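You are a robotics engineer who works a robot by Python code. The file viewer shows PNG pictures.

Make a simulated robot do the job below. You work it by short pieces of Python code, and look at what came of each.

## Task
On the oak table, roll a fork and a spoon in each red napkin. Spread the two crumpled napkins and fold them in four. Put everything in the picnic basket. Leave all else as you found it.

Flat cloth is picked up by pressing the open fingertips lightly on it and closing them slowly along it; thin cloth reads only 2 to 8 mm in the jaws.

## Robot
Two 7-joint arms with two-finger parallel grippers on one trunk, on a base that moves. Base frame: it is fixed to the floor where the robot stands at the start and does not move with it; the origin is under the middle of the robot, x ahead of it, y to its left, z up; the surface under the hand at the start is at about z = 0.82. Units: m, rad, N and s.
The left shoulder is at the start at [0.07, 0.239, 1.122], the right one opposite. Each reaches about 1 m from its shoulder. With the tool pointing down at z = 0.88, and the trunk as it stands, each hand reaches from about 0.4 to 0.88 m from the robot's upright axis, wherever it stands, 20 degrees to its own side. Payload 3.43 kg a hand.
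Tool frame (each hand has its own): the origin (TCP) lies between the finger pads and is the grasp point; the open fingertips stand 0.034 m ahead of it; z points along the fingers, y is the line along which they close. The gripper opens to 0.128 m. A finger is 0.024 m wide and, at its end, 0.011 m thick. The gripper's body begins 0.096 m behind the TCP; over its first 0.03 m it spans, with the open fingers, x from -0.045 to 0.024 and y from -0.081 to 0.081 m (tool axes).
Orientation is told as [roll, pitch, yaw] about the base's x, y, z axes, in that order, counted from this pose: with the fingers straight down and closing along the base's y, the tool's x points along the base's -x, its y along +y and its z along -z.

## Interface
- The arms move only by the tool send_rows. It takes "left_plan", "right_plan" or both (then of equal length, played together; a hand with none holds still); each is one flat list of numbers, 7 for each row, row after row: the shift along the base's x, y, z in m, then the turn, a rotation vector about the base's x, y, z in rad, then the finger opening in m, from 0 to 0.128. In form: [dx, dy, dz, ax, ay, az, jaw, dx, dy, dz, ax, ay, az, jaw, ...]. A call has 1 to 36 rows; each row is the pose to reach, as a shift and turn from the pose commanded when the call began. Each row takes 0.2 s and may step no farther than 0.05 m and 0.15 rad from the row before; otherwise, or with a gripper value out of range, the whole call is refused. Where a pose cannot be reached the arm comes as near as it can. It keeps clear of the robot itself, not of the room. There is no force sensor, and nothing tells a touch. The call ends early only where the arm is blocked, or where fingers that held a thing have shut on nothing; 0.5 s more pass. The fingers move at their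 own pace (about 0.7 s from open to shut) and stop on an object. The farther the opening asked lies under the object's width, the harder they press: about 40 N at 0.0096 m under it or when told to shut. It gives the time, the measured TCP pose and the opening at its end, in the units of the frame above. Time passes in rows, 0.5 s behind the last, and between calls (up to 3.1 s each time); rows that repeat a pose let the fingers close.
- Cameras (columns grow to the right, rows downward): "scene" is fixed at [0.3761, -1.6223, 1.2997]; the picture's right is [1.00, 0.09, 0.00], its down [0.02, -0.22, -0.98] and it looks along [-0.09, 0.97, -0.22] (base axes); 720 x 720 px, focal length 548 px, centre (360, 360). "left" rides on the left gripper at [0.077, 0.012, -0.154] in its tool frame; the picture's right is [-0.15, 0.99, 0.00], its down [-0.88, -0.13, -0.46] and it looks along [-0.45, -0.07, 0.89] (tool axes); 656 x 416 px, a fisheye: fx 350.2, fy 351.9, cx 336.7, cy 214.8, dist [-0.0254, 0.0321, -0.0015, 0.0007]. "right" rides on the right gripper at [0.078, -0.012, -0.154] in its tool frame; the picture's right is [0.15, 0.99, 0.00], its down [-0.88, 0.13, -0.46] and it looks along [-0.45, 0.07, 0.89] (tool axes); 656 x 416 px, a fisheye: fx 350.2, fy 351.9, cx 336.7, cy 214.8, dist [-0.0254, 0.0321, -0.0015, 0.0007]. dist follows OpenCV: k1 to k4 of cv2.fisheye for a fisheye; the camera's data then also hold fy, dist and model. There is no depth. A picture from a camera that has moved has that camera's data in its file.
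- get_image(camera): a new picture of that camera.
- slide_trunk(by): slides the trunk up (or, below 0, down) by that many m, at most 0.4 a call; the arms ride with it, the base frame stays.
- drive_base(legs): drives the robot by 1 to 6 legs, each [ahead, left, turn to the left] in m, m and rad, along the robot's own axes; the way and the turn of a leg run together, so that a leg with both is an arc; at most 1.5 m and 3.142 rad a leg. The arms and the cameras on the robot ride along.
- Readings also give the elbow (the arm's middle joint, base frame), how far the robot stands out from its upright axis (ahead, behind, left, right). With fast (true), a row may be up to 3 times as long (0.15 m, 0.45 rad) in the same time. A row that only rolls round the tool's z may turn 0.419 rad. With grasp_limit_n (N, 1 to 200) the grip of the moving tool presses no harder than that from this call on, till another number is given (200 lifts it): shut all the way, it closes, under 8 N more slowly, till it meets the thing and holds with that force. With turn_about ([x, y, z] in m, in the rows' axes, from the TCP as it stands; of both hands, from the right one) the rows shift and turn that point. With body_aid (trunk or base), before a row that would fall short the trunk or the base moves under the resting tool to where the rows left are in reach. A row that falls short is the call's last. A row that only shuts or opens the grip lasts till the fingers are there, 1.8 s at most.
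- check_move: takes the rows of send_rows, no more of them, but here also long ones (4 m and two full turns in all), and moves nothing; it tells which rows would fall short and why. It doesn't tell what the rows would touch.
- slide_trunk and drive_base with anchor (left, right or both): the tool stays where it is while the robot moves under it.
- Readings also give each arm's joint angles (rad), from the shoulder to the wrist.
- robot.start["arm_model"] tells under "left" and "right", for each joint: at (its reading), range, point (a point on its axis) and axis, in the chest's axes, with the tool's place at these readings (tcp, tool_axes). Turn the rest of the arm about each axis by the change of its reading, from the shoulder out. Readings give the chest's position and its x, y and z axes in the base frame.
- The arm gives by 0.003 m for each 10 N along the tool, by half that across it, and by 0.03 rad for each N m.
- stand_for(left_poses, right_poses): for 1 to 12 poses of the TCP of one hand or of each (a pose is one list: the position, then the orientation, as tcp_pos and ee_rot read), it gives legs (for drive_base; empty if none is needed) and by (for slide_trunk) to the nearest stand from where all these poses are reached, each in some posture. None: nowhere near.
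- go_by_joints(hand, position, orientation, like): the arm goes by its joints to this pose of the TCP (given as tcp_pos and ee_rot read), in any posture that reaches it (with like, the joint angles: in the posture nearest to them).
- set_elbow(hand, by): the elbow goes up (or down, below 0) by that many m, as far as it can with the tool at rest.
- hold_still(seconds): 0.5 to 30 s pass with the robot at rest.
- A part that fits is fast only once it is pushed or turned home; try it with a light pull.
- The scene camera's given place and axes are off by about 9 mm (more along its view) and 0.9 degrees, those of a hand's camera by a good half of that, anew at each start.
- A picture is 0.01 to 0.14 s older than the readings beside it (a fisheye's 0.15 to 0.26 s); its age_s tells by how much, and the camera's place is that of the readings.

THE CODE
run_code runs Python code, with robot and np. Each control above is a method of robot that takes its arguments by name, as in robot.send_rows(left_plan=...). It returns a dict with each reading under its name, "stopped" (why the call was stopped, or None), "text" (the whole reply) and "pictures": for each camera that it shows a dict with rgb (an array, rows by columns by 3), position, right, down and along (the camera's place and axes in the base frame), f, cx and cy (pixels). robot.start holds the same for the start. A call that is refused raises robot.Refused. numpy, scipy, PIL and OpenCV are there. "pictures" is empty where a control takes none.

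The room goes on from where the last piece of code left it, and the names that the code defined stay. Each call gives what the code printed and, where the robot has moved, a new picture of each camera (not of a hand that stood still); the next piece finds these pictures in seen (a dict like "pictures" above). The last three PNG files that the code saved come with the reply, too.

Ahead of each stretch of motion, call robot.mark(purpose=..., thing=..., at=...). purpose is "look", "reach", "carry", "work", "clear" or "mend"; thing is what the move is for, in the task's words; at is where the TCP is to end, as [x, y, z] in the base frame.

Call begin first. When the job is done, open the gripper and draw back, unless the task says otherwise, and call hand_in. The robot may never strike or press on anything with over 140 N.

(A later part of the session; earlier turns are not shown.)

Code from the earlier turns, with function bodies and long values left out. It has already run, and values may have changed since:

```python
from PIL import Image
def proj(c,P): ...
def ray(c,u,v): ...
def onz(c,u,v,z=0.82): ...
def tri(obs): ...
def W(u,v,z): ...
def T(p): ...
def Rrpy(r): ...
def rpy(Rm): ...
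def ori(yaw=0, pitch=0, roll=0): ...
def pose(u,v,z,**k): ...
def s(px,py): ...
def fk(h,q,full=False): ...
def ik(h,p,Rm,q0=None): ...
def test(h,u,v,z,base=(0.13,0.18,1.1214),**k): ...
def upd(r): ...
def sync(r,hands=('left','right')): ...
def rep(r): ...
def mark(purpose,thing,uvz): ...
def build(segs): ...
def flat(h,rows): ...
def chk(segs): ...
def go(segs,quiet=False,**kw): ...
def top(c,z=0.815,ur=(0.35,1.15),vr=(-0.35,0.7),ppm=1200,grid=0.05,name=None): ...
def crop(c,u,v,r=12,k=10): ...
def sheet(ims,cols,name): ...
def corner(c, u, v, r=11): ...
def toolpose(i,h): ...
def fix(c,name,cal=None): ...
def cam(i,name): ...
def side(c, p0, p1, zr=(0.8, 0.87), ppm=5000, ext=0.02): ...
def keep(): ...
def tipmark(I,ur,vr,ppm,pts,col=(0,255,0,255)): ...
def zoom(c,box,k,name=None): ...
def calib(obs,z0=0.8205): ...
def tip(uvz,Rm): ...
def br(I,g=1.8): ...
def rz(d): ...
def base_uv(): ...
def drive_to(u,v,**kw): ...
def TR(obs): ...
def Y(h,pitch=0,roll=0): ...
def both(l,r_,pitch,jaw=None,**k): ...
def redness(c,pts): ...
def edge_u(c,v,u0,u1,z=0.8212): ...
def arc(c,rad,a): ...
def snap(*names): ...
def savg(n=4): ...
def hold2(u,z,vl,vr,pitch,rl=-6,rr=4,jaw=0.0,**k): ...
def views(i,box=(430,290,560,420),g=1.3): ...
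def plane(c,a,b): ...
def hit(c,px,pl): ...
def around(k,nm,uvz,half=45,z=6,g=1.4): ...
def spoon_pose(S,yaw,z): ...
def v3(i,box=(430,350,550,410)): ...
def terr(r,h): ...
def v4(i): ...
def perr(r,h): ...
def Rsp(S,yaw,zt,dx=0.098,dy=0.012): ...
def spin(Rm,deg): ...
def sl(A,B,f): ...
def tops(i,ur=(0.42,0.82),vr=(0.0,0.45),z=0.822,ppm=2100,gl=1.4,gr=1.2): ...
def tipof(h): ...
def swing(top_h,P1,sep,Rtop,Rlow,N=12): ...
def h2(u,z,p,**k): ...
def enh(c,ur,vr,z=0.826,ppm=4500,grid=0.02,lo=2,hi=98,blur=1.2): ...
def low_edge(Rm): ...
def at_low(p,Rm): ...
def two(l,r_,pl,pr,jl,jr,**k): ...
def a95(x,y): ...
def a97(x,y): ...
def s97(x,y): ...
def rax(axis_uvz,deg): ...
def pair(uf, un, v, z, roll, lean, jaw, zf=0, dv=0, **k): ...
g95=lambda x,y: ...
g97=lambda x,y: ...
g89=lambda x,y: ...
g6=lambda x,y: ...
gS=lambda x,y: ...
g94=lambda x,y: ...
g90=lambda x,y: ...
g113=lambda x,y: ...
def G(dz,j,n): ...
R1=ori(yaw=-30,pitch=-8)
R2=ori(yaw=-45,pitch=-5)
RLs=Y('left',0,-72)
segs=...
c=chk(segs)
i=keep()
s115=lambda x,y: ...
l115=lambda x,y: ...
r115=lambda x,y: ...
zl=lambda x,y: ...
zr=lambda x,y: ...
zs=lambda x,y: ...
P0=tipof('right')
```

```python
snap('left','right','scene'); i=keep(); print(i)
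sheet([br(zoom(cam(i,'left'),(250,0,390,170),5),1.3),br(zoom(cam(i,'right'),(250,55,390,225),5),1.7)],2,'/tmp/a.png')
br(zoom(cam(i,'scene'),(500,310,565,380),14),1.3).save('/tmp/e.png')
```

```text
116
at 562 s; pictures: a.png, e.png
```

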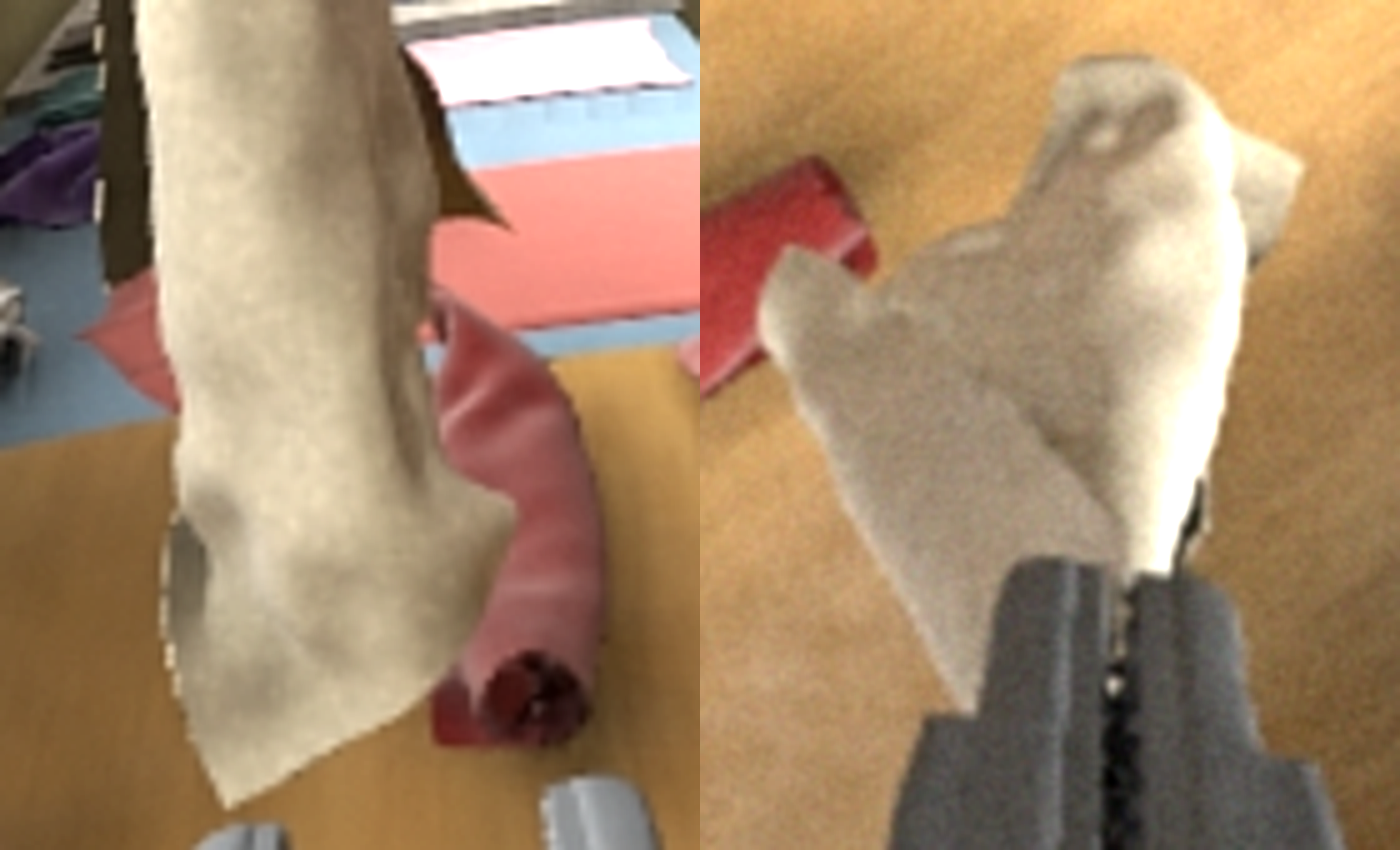

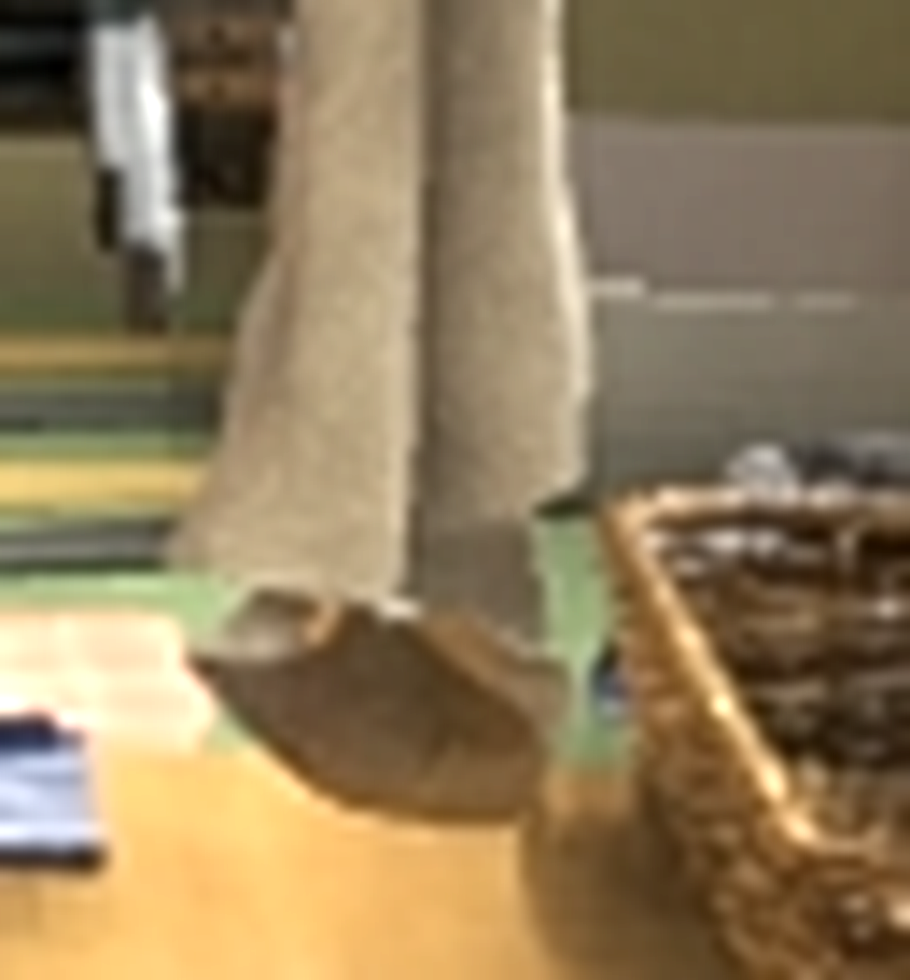

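```python
zl=lambda x,y:(cam(116,'left'),250+x/5,y/5)
zr=lambda x,y:(cam(116,'right'),250+(x-700)/5,55+y/5)
zs=lambda x,y:(cam(116,'scene'),500+x/14,310+y/14)
for n,o in dict(H1=[zl(514,230),zr(787,247),zs(165,555)],H2=[zl(514,230),zr(760,315),zs(165,555)],H3=[zl(514,230),zs(165,555)],
                K1=[zl(108,295),zr(1208,480),zs(585,480)],K2=[zl(108,295),zs(585,480)],low=[zl(228,807),zr(1303,165)],
                M=[zl(516,505),zr(1065,65),zs(185,660)]).items():
    t=TR(o); print(n,t,round(np.linalg.norm(t[0]-P0),3))
snap('left','right','scene'); i=keep(); print(i)
sheet([br(zoom(cam(i,'left'),(250,0,390,170),5),1.3),br(zoom(cam(i,'right'),(250,55,390,225),5),1.7)],2,'/tmp/a.png')
br(zoom(cam(i,'scene'),(500,310,565,380),14),1.3).save('/tmp/e.png')
```

```text
H1 (array([0.6685, 0.0467, 0.9904]), [[0.8, -0.2], [0.1, 0.1], [0.3, 0.1]]) 0.279
H2 (array([0.6712, 0.0319, 0.9903]), [[-2.2, -3.2], [-1.7, -5.0], [1.5, 1.1]]) 0.282
H3 (array([0.6687, 0.0473, 0.9904]), [[0.7, -0.1], [0.3, 0.0]]) 0.279
K1 (array([0.7667, 0.0967, 1.0061]), [[-1.5, 1.3], [-7.1, -9.3], [4.6, -1.9]]) 0.263
K2 (array([0.7595, 0.0949, 1.0035]), [[5.2, 1.6], [2.0, -1.0]]) 0.264
low (array([0.753 , 0.1663, 0.9077]), [[0.5, 0.0], [0.2, 0.3]]) 0.361
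M (array([0.6792, 0.1291, 0.9519]), [[1.3, 0.2], [-0.2, -0.1], [0.6, -0.1]]) 0.309
117
at 562 s; pictures: a.png, e.png
```

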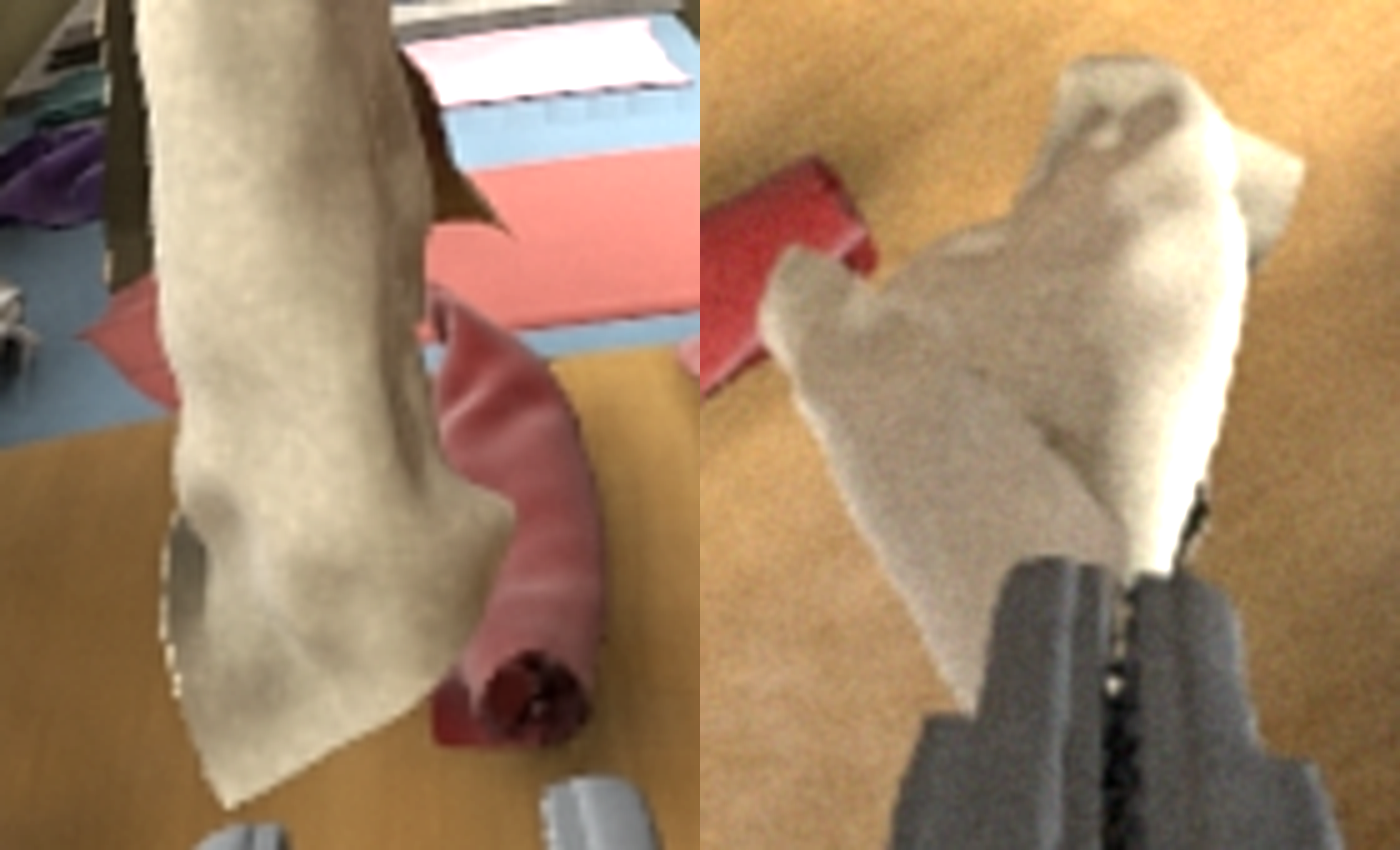

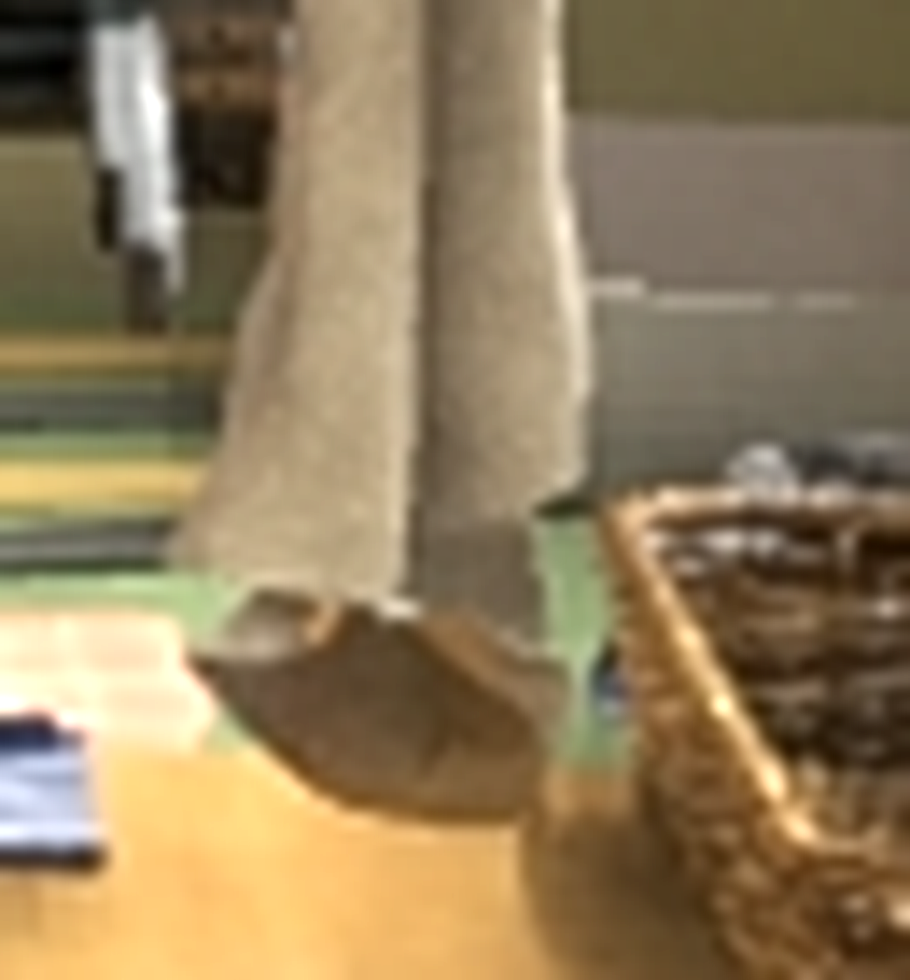

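```python
mark('reach','second corner of the grey napkin',(0.651,0.15,1.015))
R3=ori(yaw=-135,pitch=0)
segs=[dict(right=(tip((0.72,0.11,1.26),R3),R3,0.0),left=(tip((0.651,0.225,1.025),RLs),RLs,0.036),n=13)]
c=chk(segs+[dict(left=(tip((0.651,0.112,1.002),RLs),RLs,0.036))])
if 'every row' in c['text']: r=go(segs)
```

```text
16 rows: every row is in reach
t 565.6 stopped: None
left uvz [0.6501 0.2583 1.036 ] err mm [-0.9  1.   0.5] rot err [-0.003 -0.001  0.002] jaw 0.035 q [ 1.36  0.85 -1.69  2.1  -0.74  0.33 -1.16]
right uvz [0.7193 0.1109 1.2948] err mm [-0.7  0.9  0.8] rot err [-0.004 -0.004  0.002] jaw 0.0017 q [ 2.38  0.46 -2.    1.62 -0.87  1.54  0.21]
at 566 s; pictures: scene, right, left
```

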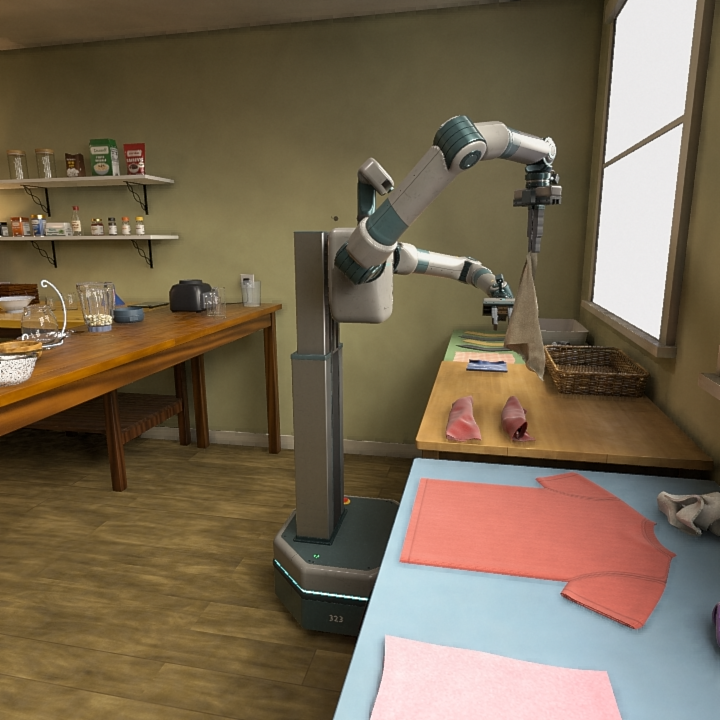

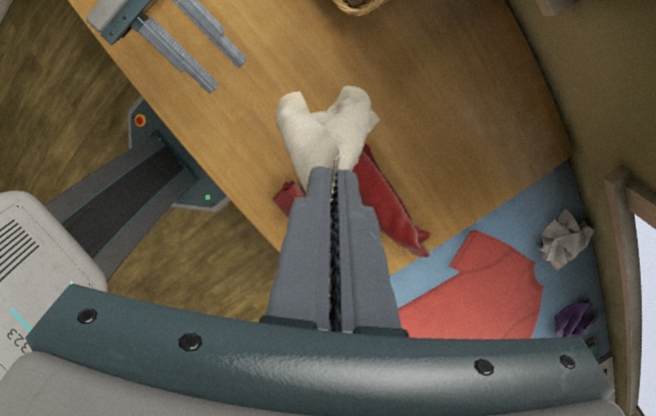

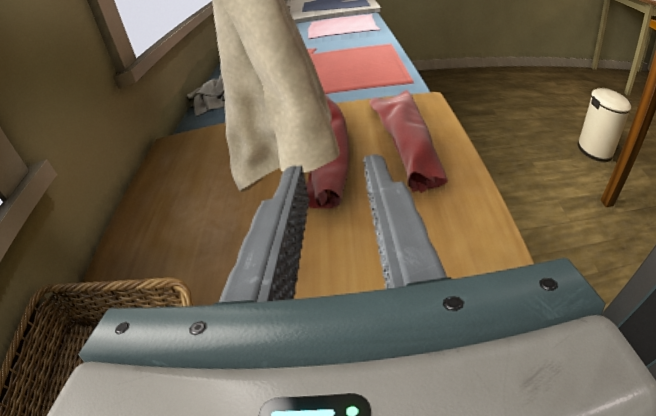

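```python
snap('left','right','scene'); i=keep(); print(i)
sheet([br(zoom(cam(i,'left'),(230,0,450,220),4),1.3),br(zoom(cam(i,'right'),(220,30,440,250),4),1.7)],2,'/tmp/a.png')
br(zoom(cam(i,'scene'),(480,300,570,385),11),1.3).save('/tmp/e.png')
```

```text
118
at 567 s; pictures: a.png, e.png
```

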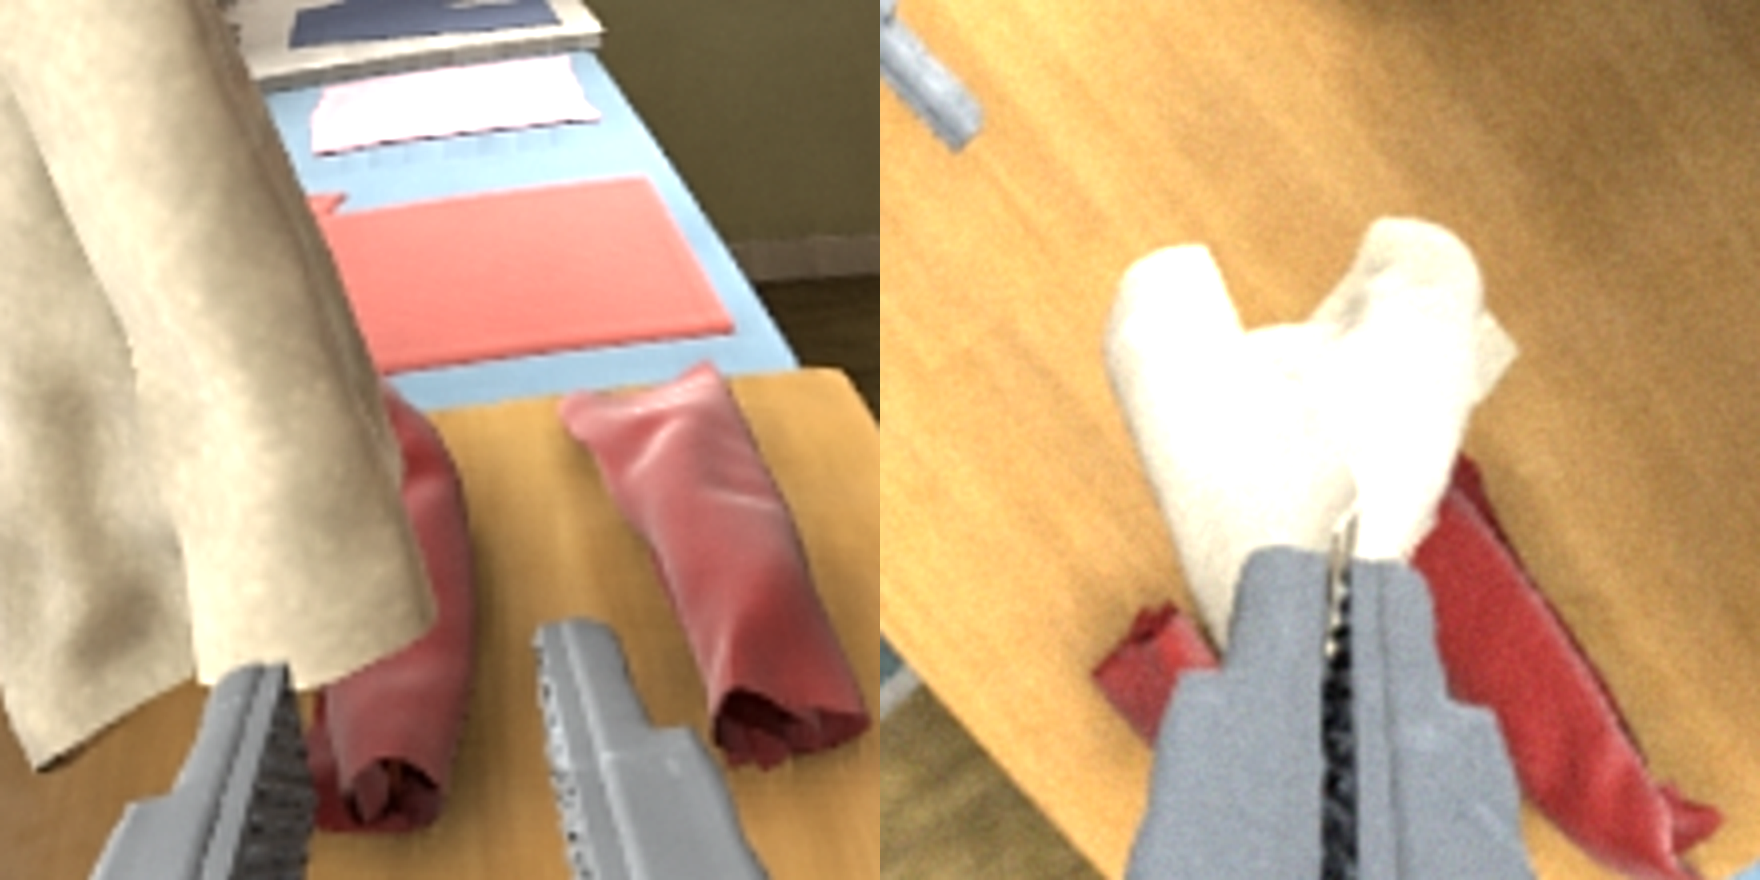

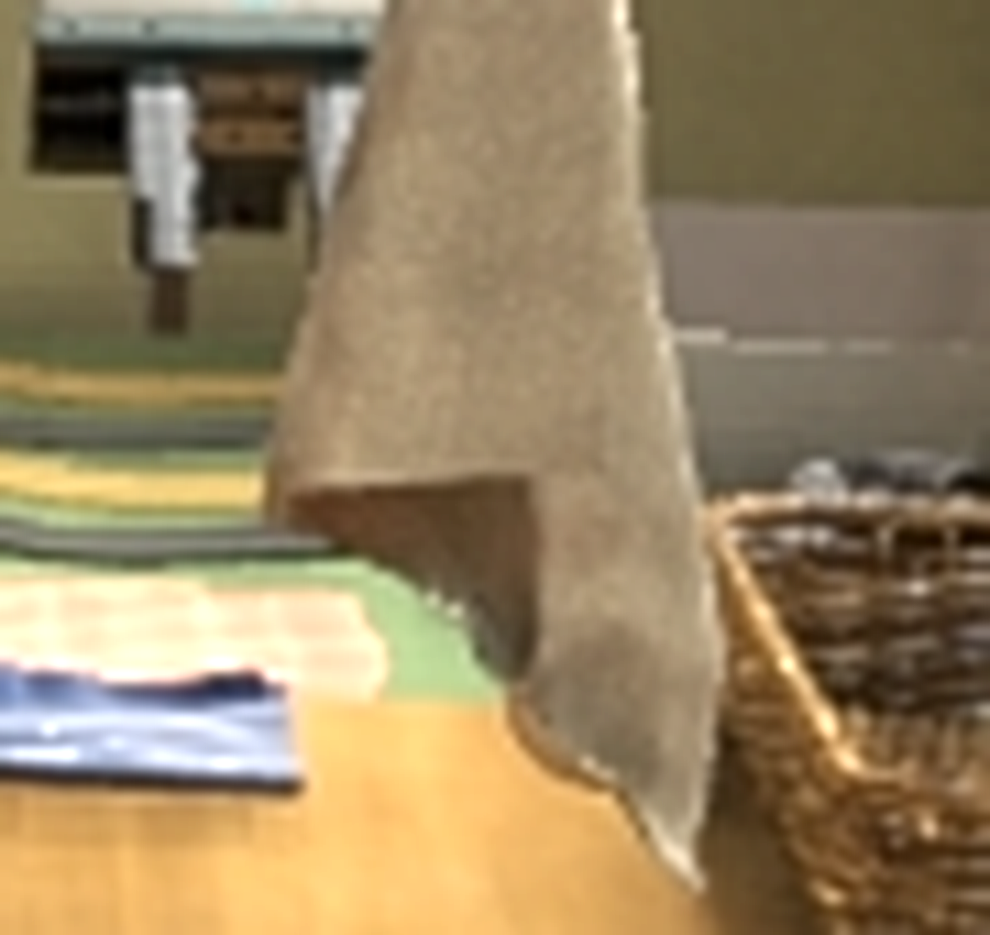

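```python
from PIL import ImageEnhance, ImageOps
def ac(I,lo,hi):
    a=np.asarray(I).astype(float); return Image.fromarray((np.clip((a-lo)/(hi-lo),0,1)*255).astype(np.uint8))
sheet([ac(zoom(cam(117,'scene'),(500,245,565,385),8),40,190),ac(zoom(cam(118,'scene'),(495,245,560,385),8),40,190),ac(zoom(cam(118,'left'),(205,0,350,200),5.6),60,220)],3,'/tmp/a.png')
sheet([ac(zoom(cam(118,'right'),(265,75,390,200),7),140,250),ac(zoom(cam(117,'right'),(255,60,380,200),6.25),70,220)],2,'/tmp/b.png')
```

```text
at 567 s; pictures: b.png
```

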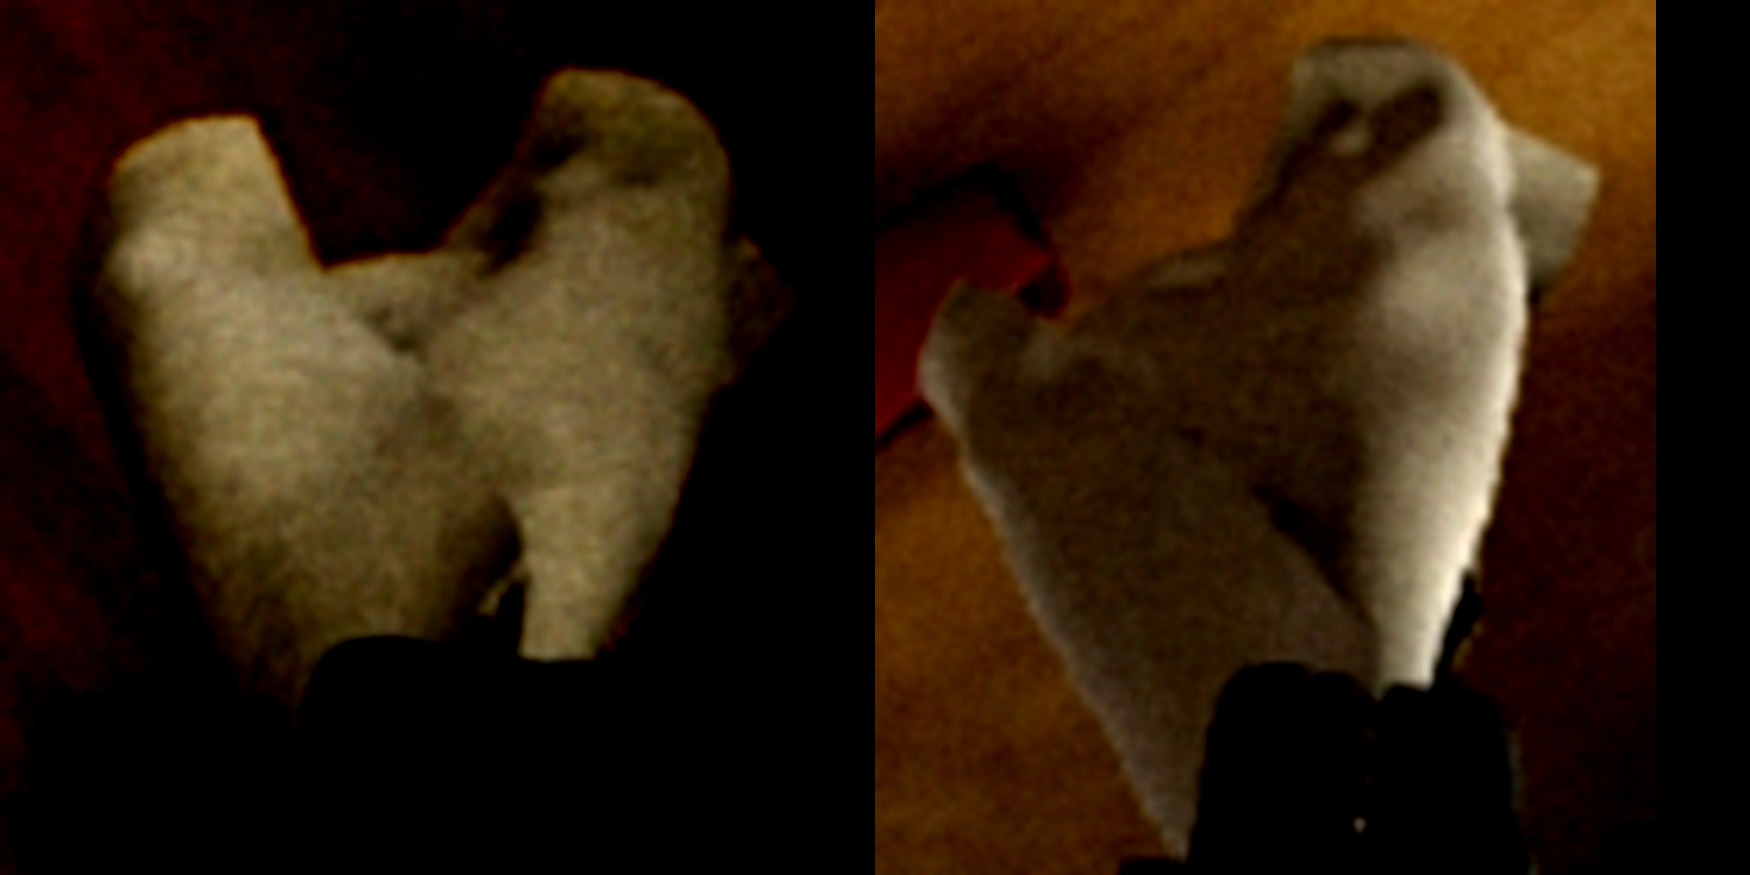

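View /tmp/a.png

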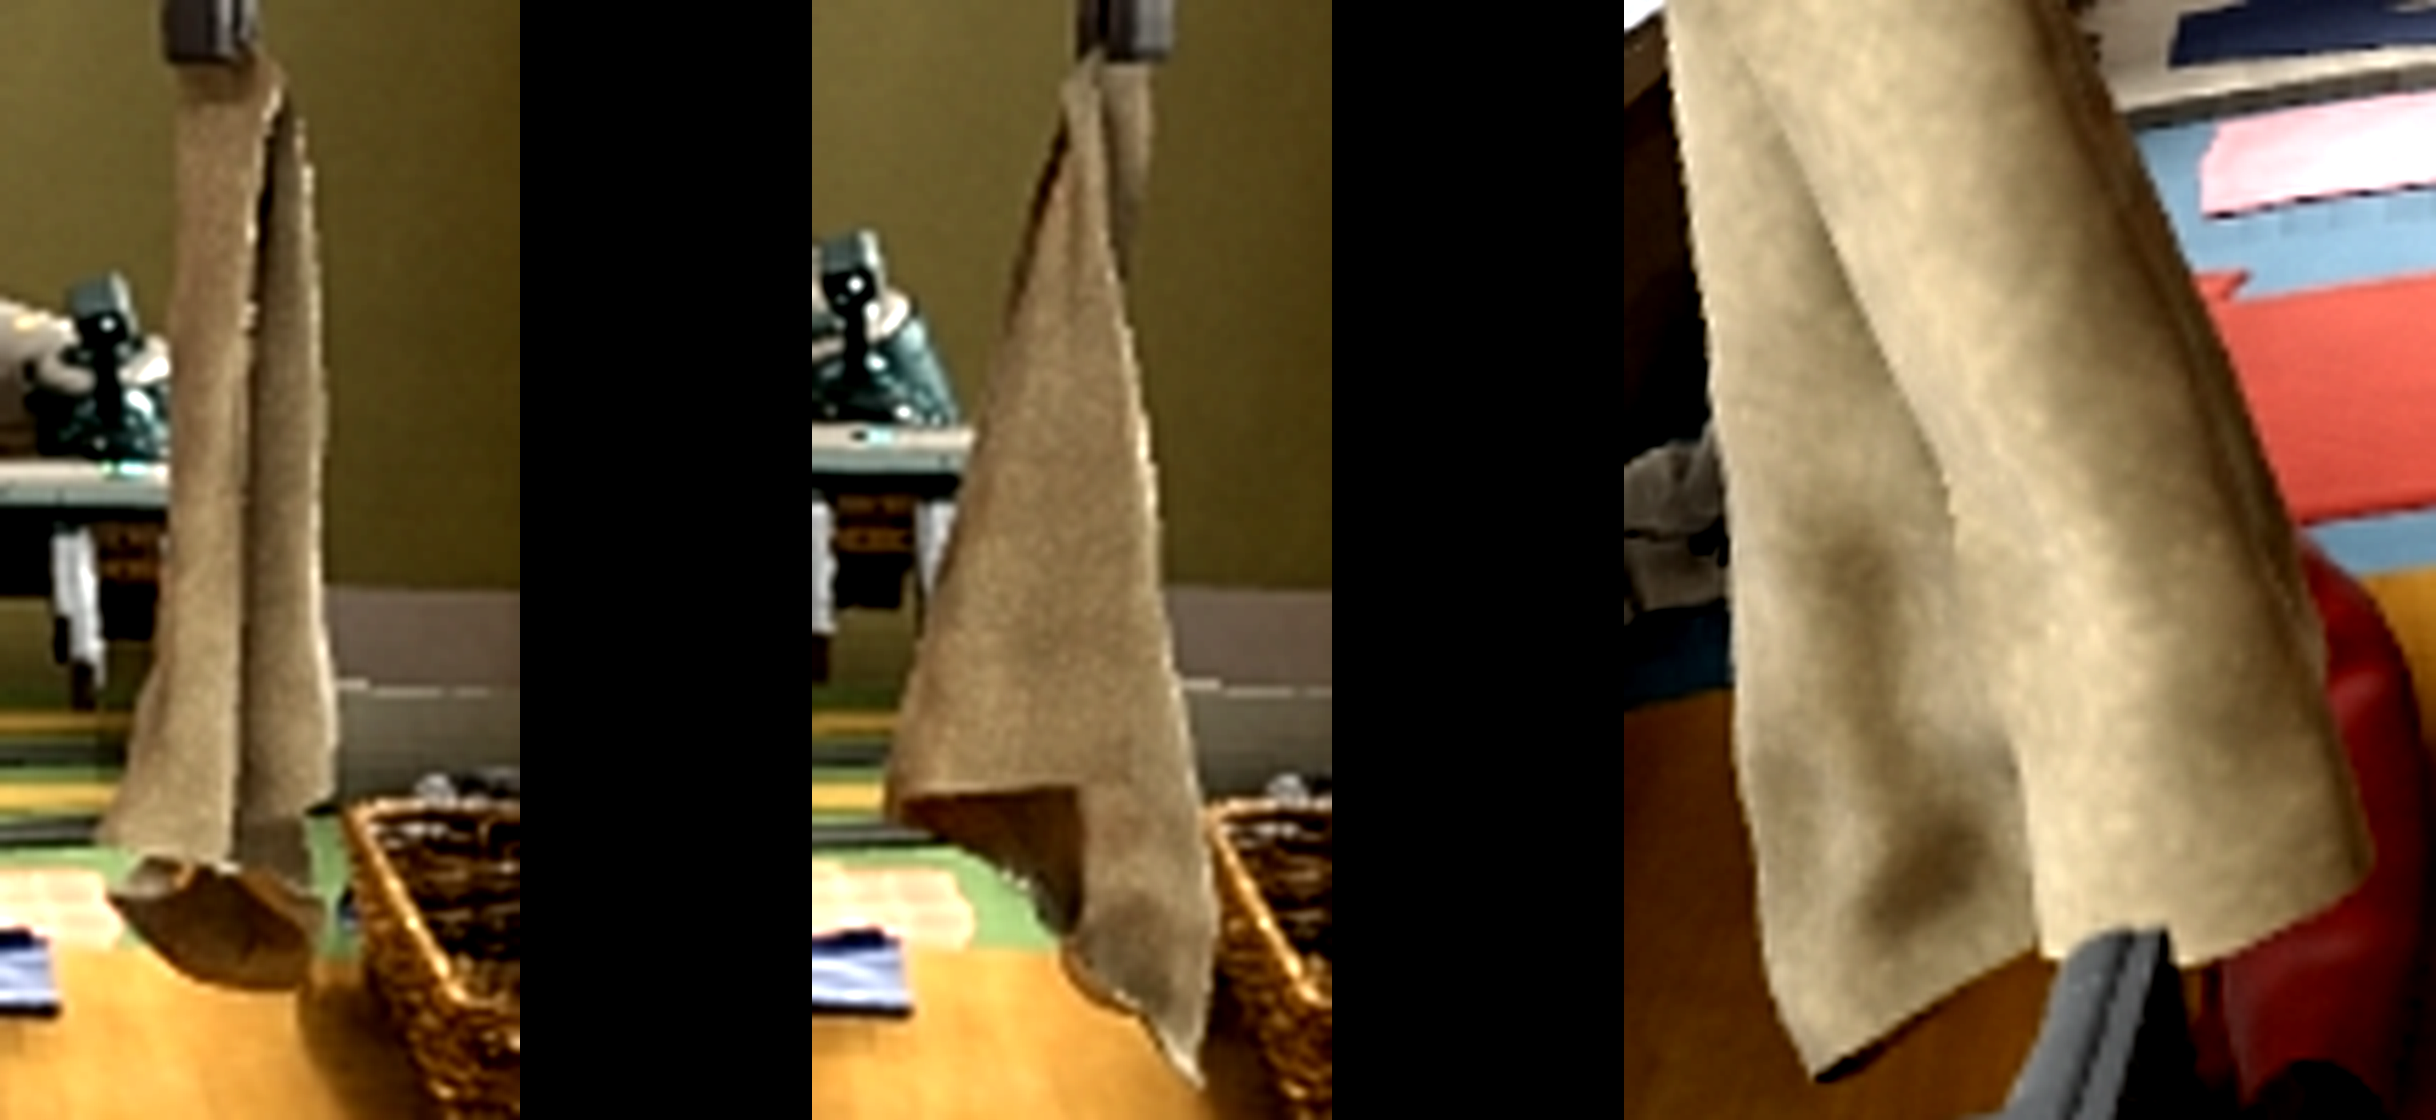

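```python
L=cam(118,'left'); Rr=cam(118,'right'); Sc=cam(118,'scene')
zl=lambda x,y:(L,205+(x-1624)/5.6,y/5.6)
zr=lambda x,y:(Rr,265+x/7,75+y/7)
P0=tipof('right'); print(P0)
for n,o in dict(H=[zl(2042,955),zr(257,118)],Hm=[zl(2200,962),zr(185,120)],Hr=[zl(2372,865),zr(85,230)],Hr2=[zl(2372,865),zr(115,165)],L=[zl(1815,1080),zr(792,292)],L2=[zl(1815,1080),zr(640,80)],
                up=[zl(2015,745),zr(325,270)]).items():
    t=TR(o); print(n,t,np.round(t[0]-P0,3),round(np.linalg.norm(t[0]-P0),3))
sheet([ac(top(Rr,0.99,(0.60,0.84),(-0.01,0.23),3600,0.02),100,255),ac(top(cam(117,'right'),0.99,(0.58,0.82),(-0.01,0.23),3600,0.02),40,230)],2,'/tmp/b.png')
```

```text
[0.72 0.11 1.26]
H (array([0.7017, 0.1504, 0.9833]), [[1.8, -1.0], [0.7, -1.1]]) [-0.018  0.04  -0.277] 0.28
Hm (array([0.6839, 0.1562, 0.9793]), [[-5.2, 2.5], [-2.2, 3.0]]) [-0.036  0.046 -0.281] 0.287
Hr (array([0.657 , 0.1519, 0.9891]), [[-6.2, 2.9], [-2.7, 3.3]]) [-0.063  0.042 -0.271] 0.281
Hr2 (array([0.663 , 0.157 , 0.9908]), [[-13.6, 5.9], [-6.1, 7.0]]) [-0.057  0.047 -0.269] 0.279
L (array([0.7746, 0.0503, 0.8923]), [[10.6, -6.8], [4.2, -9.1]]) [ 0.055 -0.06  -0.368] 0.376
L2 (array([0.7632, 0.1079, 0.9318]), [[2.1, -1.1], [0.8, -1.5]]) [ 0.043 -0.002 -0.328] 0.331
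up (array([0.7004, 0.1231, 1.0058]), [[4.7, -2.6], [2.0, -3.1]]) [-0.02   0.013 -0.254] 0.255
at 567 s; pictures: b.png
```

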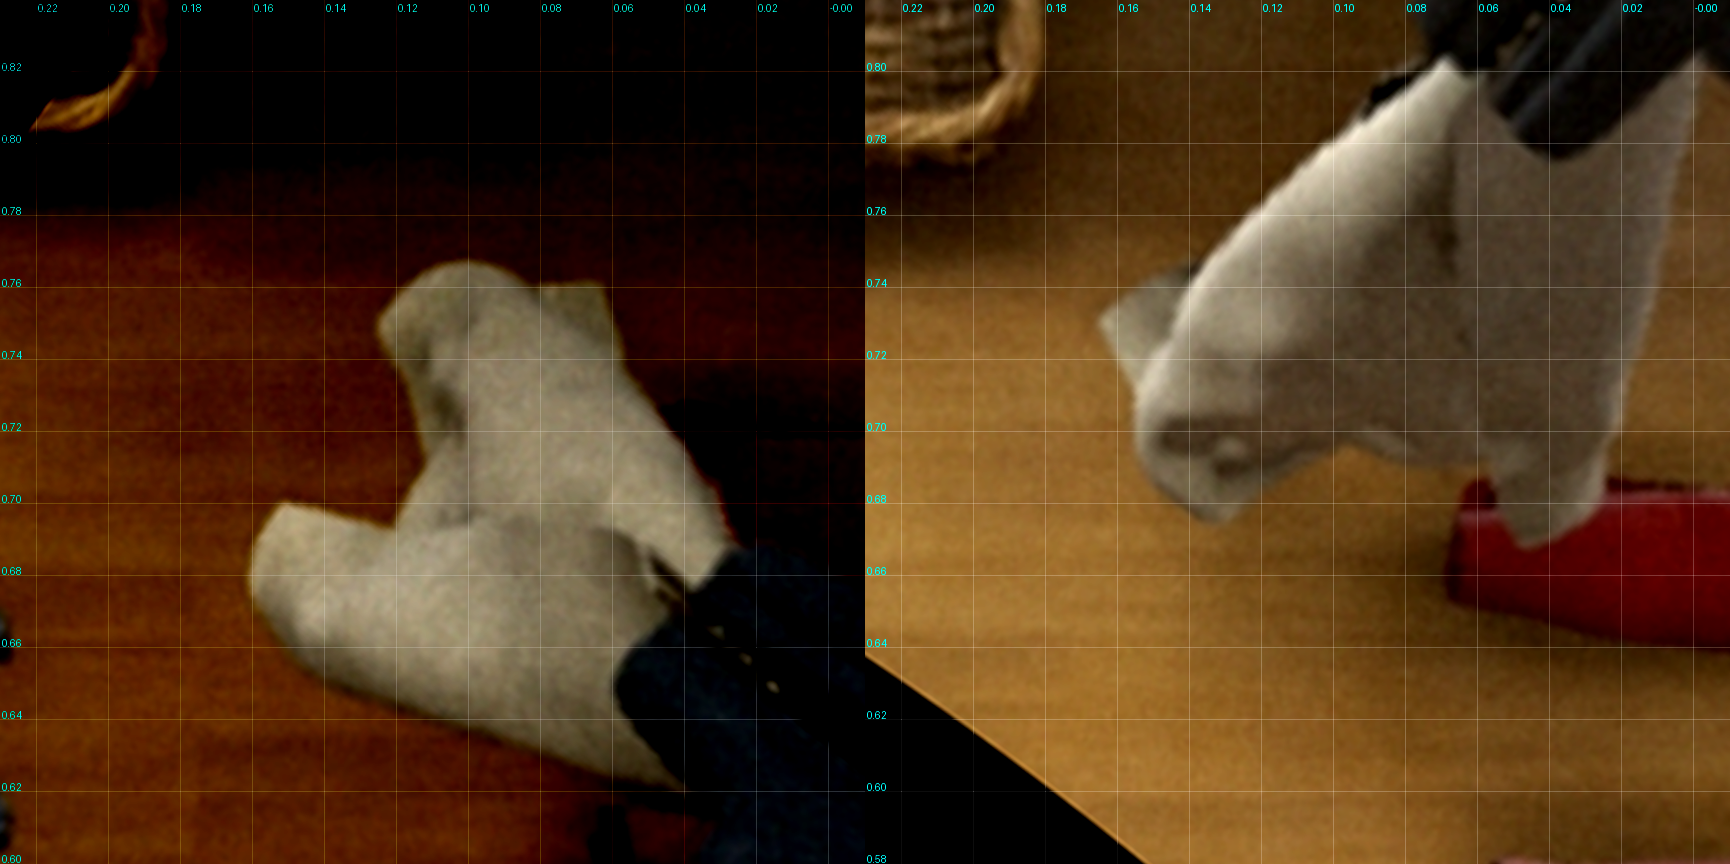

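```python
R3=Y('right'); RL2=spin(RLs,-33); zL=T(RL2[:,2]); print(np.round(zL,2))
Hx=np.array([0.72-0.041,0.11+0.0156,0.984])
segs=[dict(right=(tip((0.72,0.11,1.26),R3),R3,0.0),left=(tip(Hx+[0,0,0.012]-0.085*zL,RL2),RL2,0.036),n=9)]
c=chk(segs+[dict(left=(tip(Hx+[0,0,0.012]+0.027*zL,RL2),RL2,0.036))])
if 'every row' in c['text']: r=go(segs)
```

```text
[-0.52 -0.8  -0.31]
12 rows: every row is in reach
t 569.2 stopped: None
left uvz [0.7401 0.2209 1.0329] err mm [-0.5  0.4  0.1] rot err [-0.004  0.004  0.002] jaw 0.035 q [ 1.31  0.43 -1.47  1.27 -0.53  1.31 -1.57]
right uvz [0.719  0.1096 1.295 ] err mm [-1.  -0.4  1. ] rot err [-0.002 -0.002  0.   ] jaw 0.0017 q [ 2.29  0.5  -1.85  1.62 -0.95  1.64 -0.51]
at 569 s; pictures: scene, right, left
```

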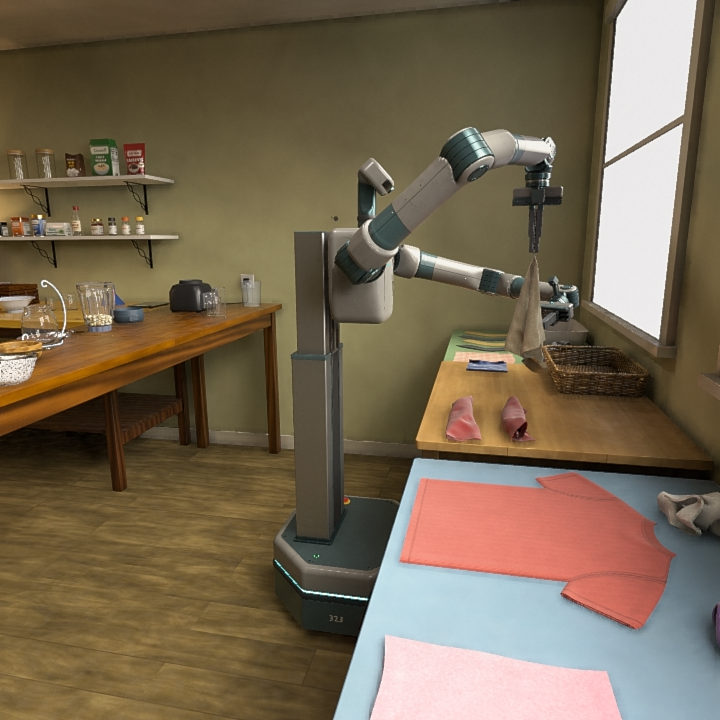

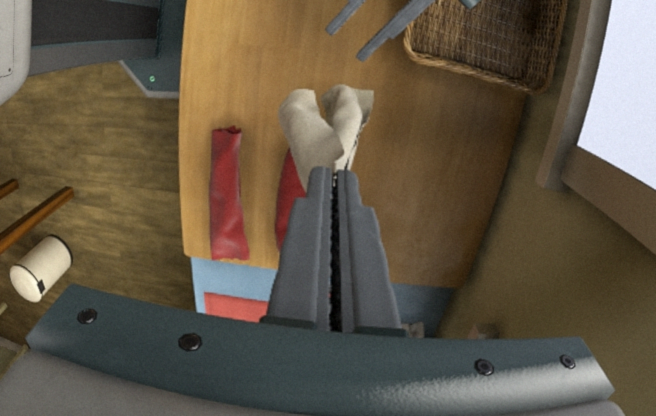

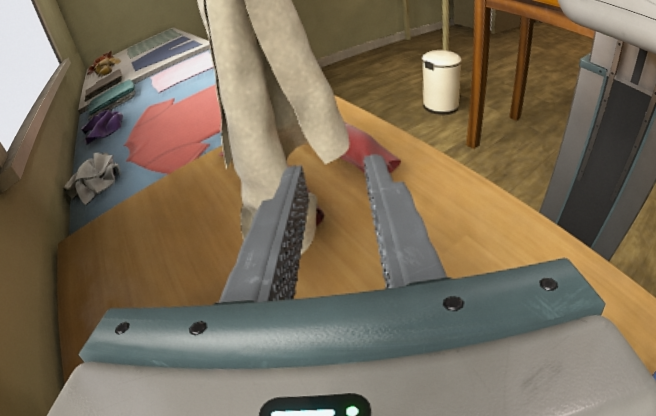

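```python
snap('left','right','scene'); i=keep(); print(i)
sheet([ac(zoom(cam(i,'left'),(230,0,450,220),4),30,230),ac(zoom(cam(i,'right'),(240,40,420,220),4.9),50,250)],2,'/tmp/a.png')
sheet([ac(zoom(cam(i,'scene'),(490,245,570,385),7),30,190),ac(top(cam(i,'right'),0.99,(0.60,0.84),(-0.01,0.23),3600,0.02),50,250)],2,'/tmp/b.png')
```

```text
119
at 571 s; pictures: a.png, b.png
```

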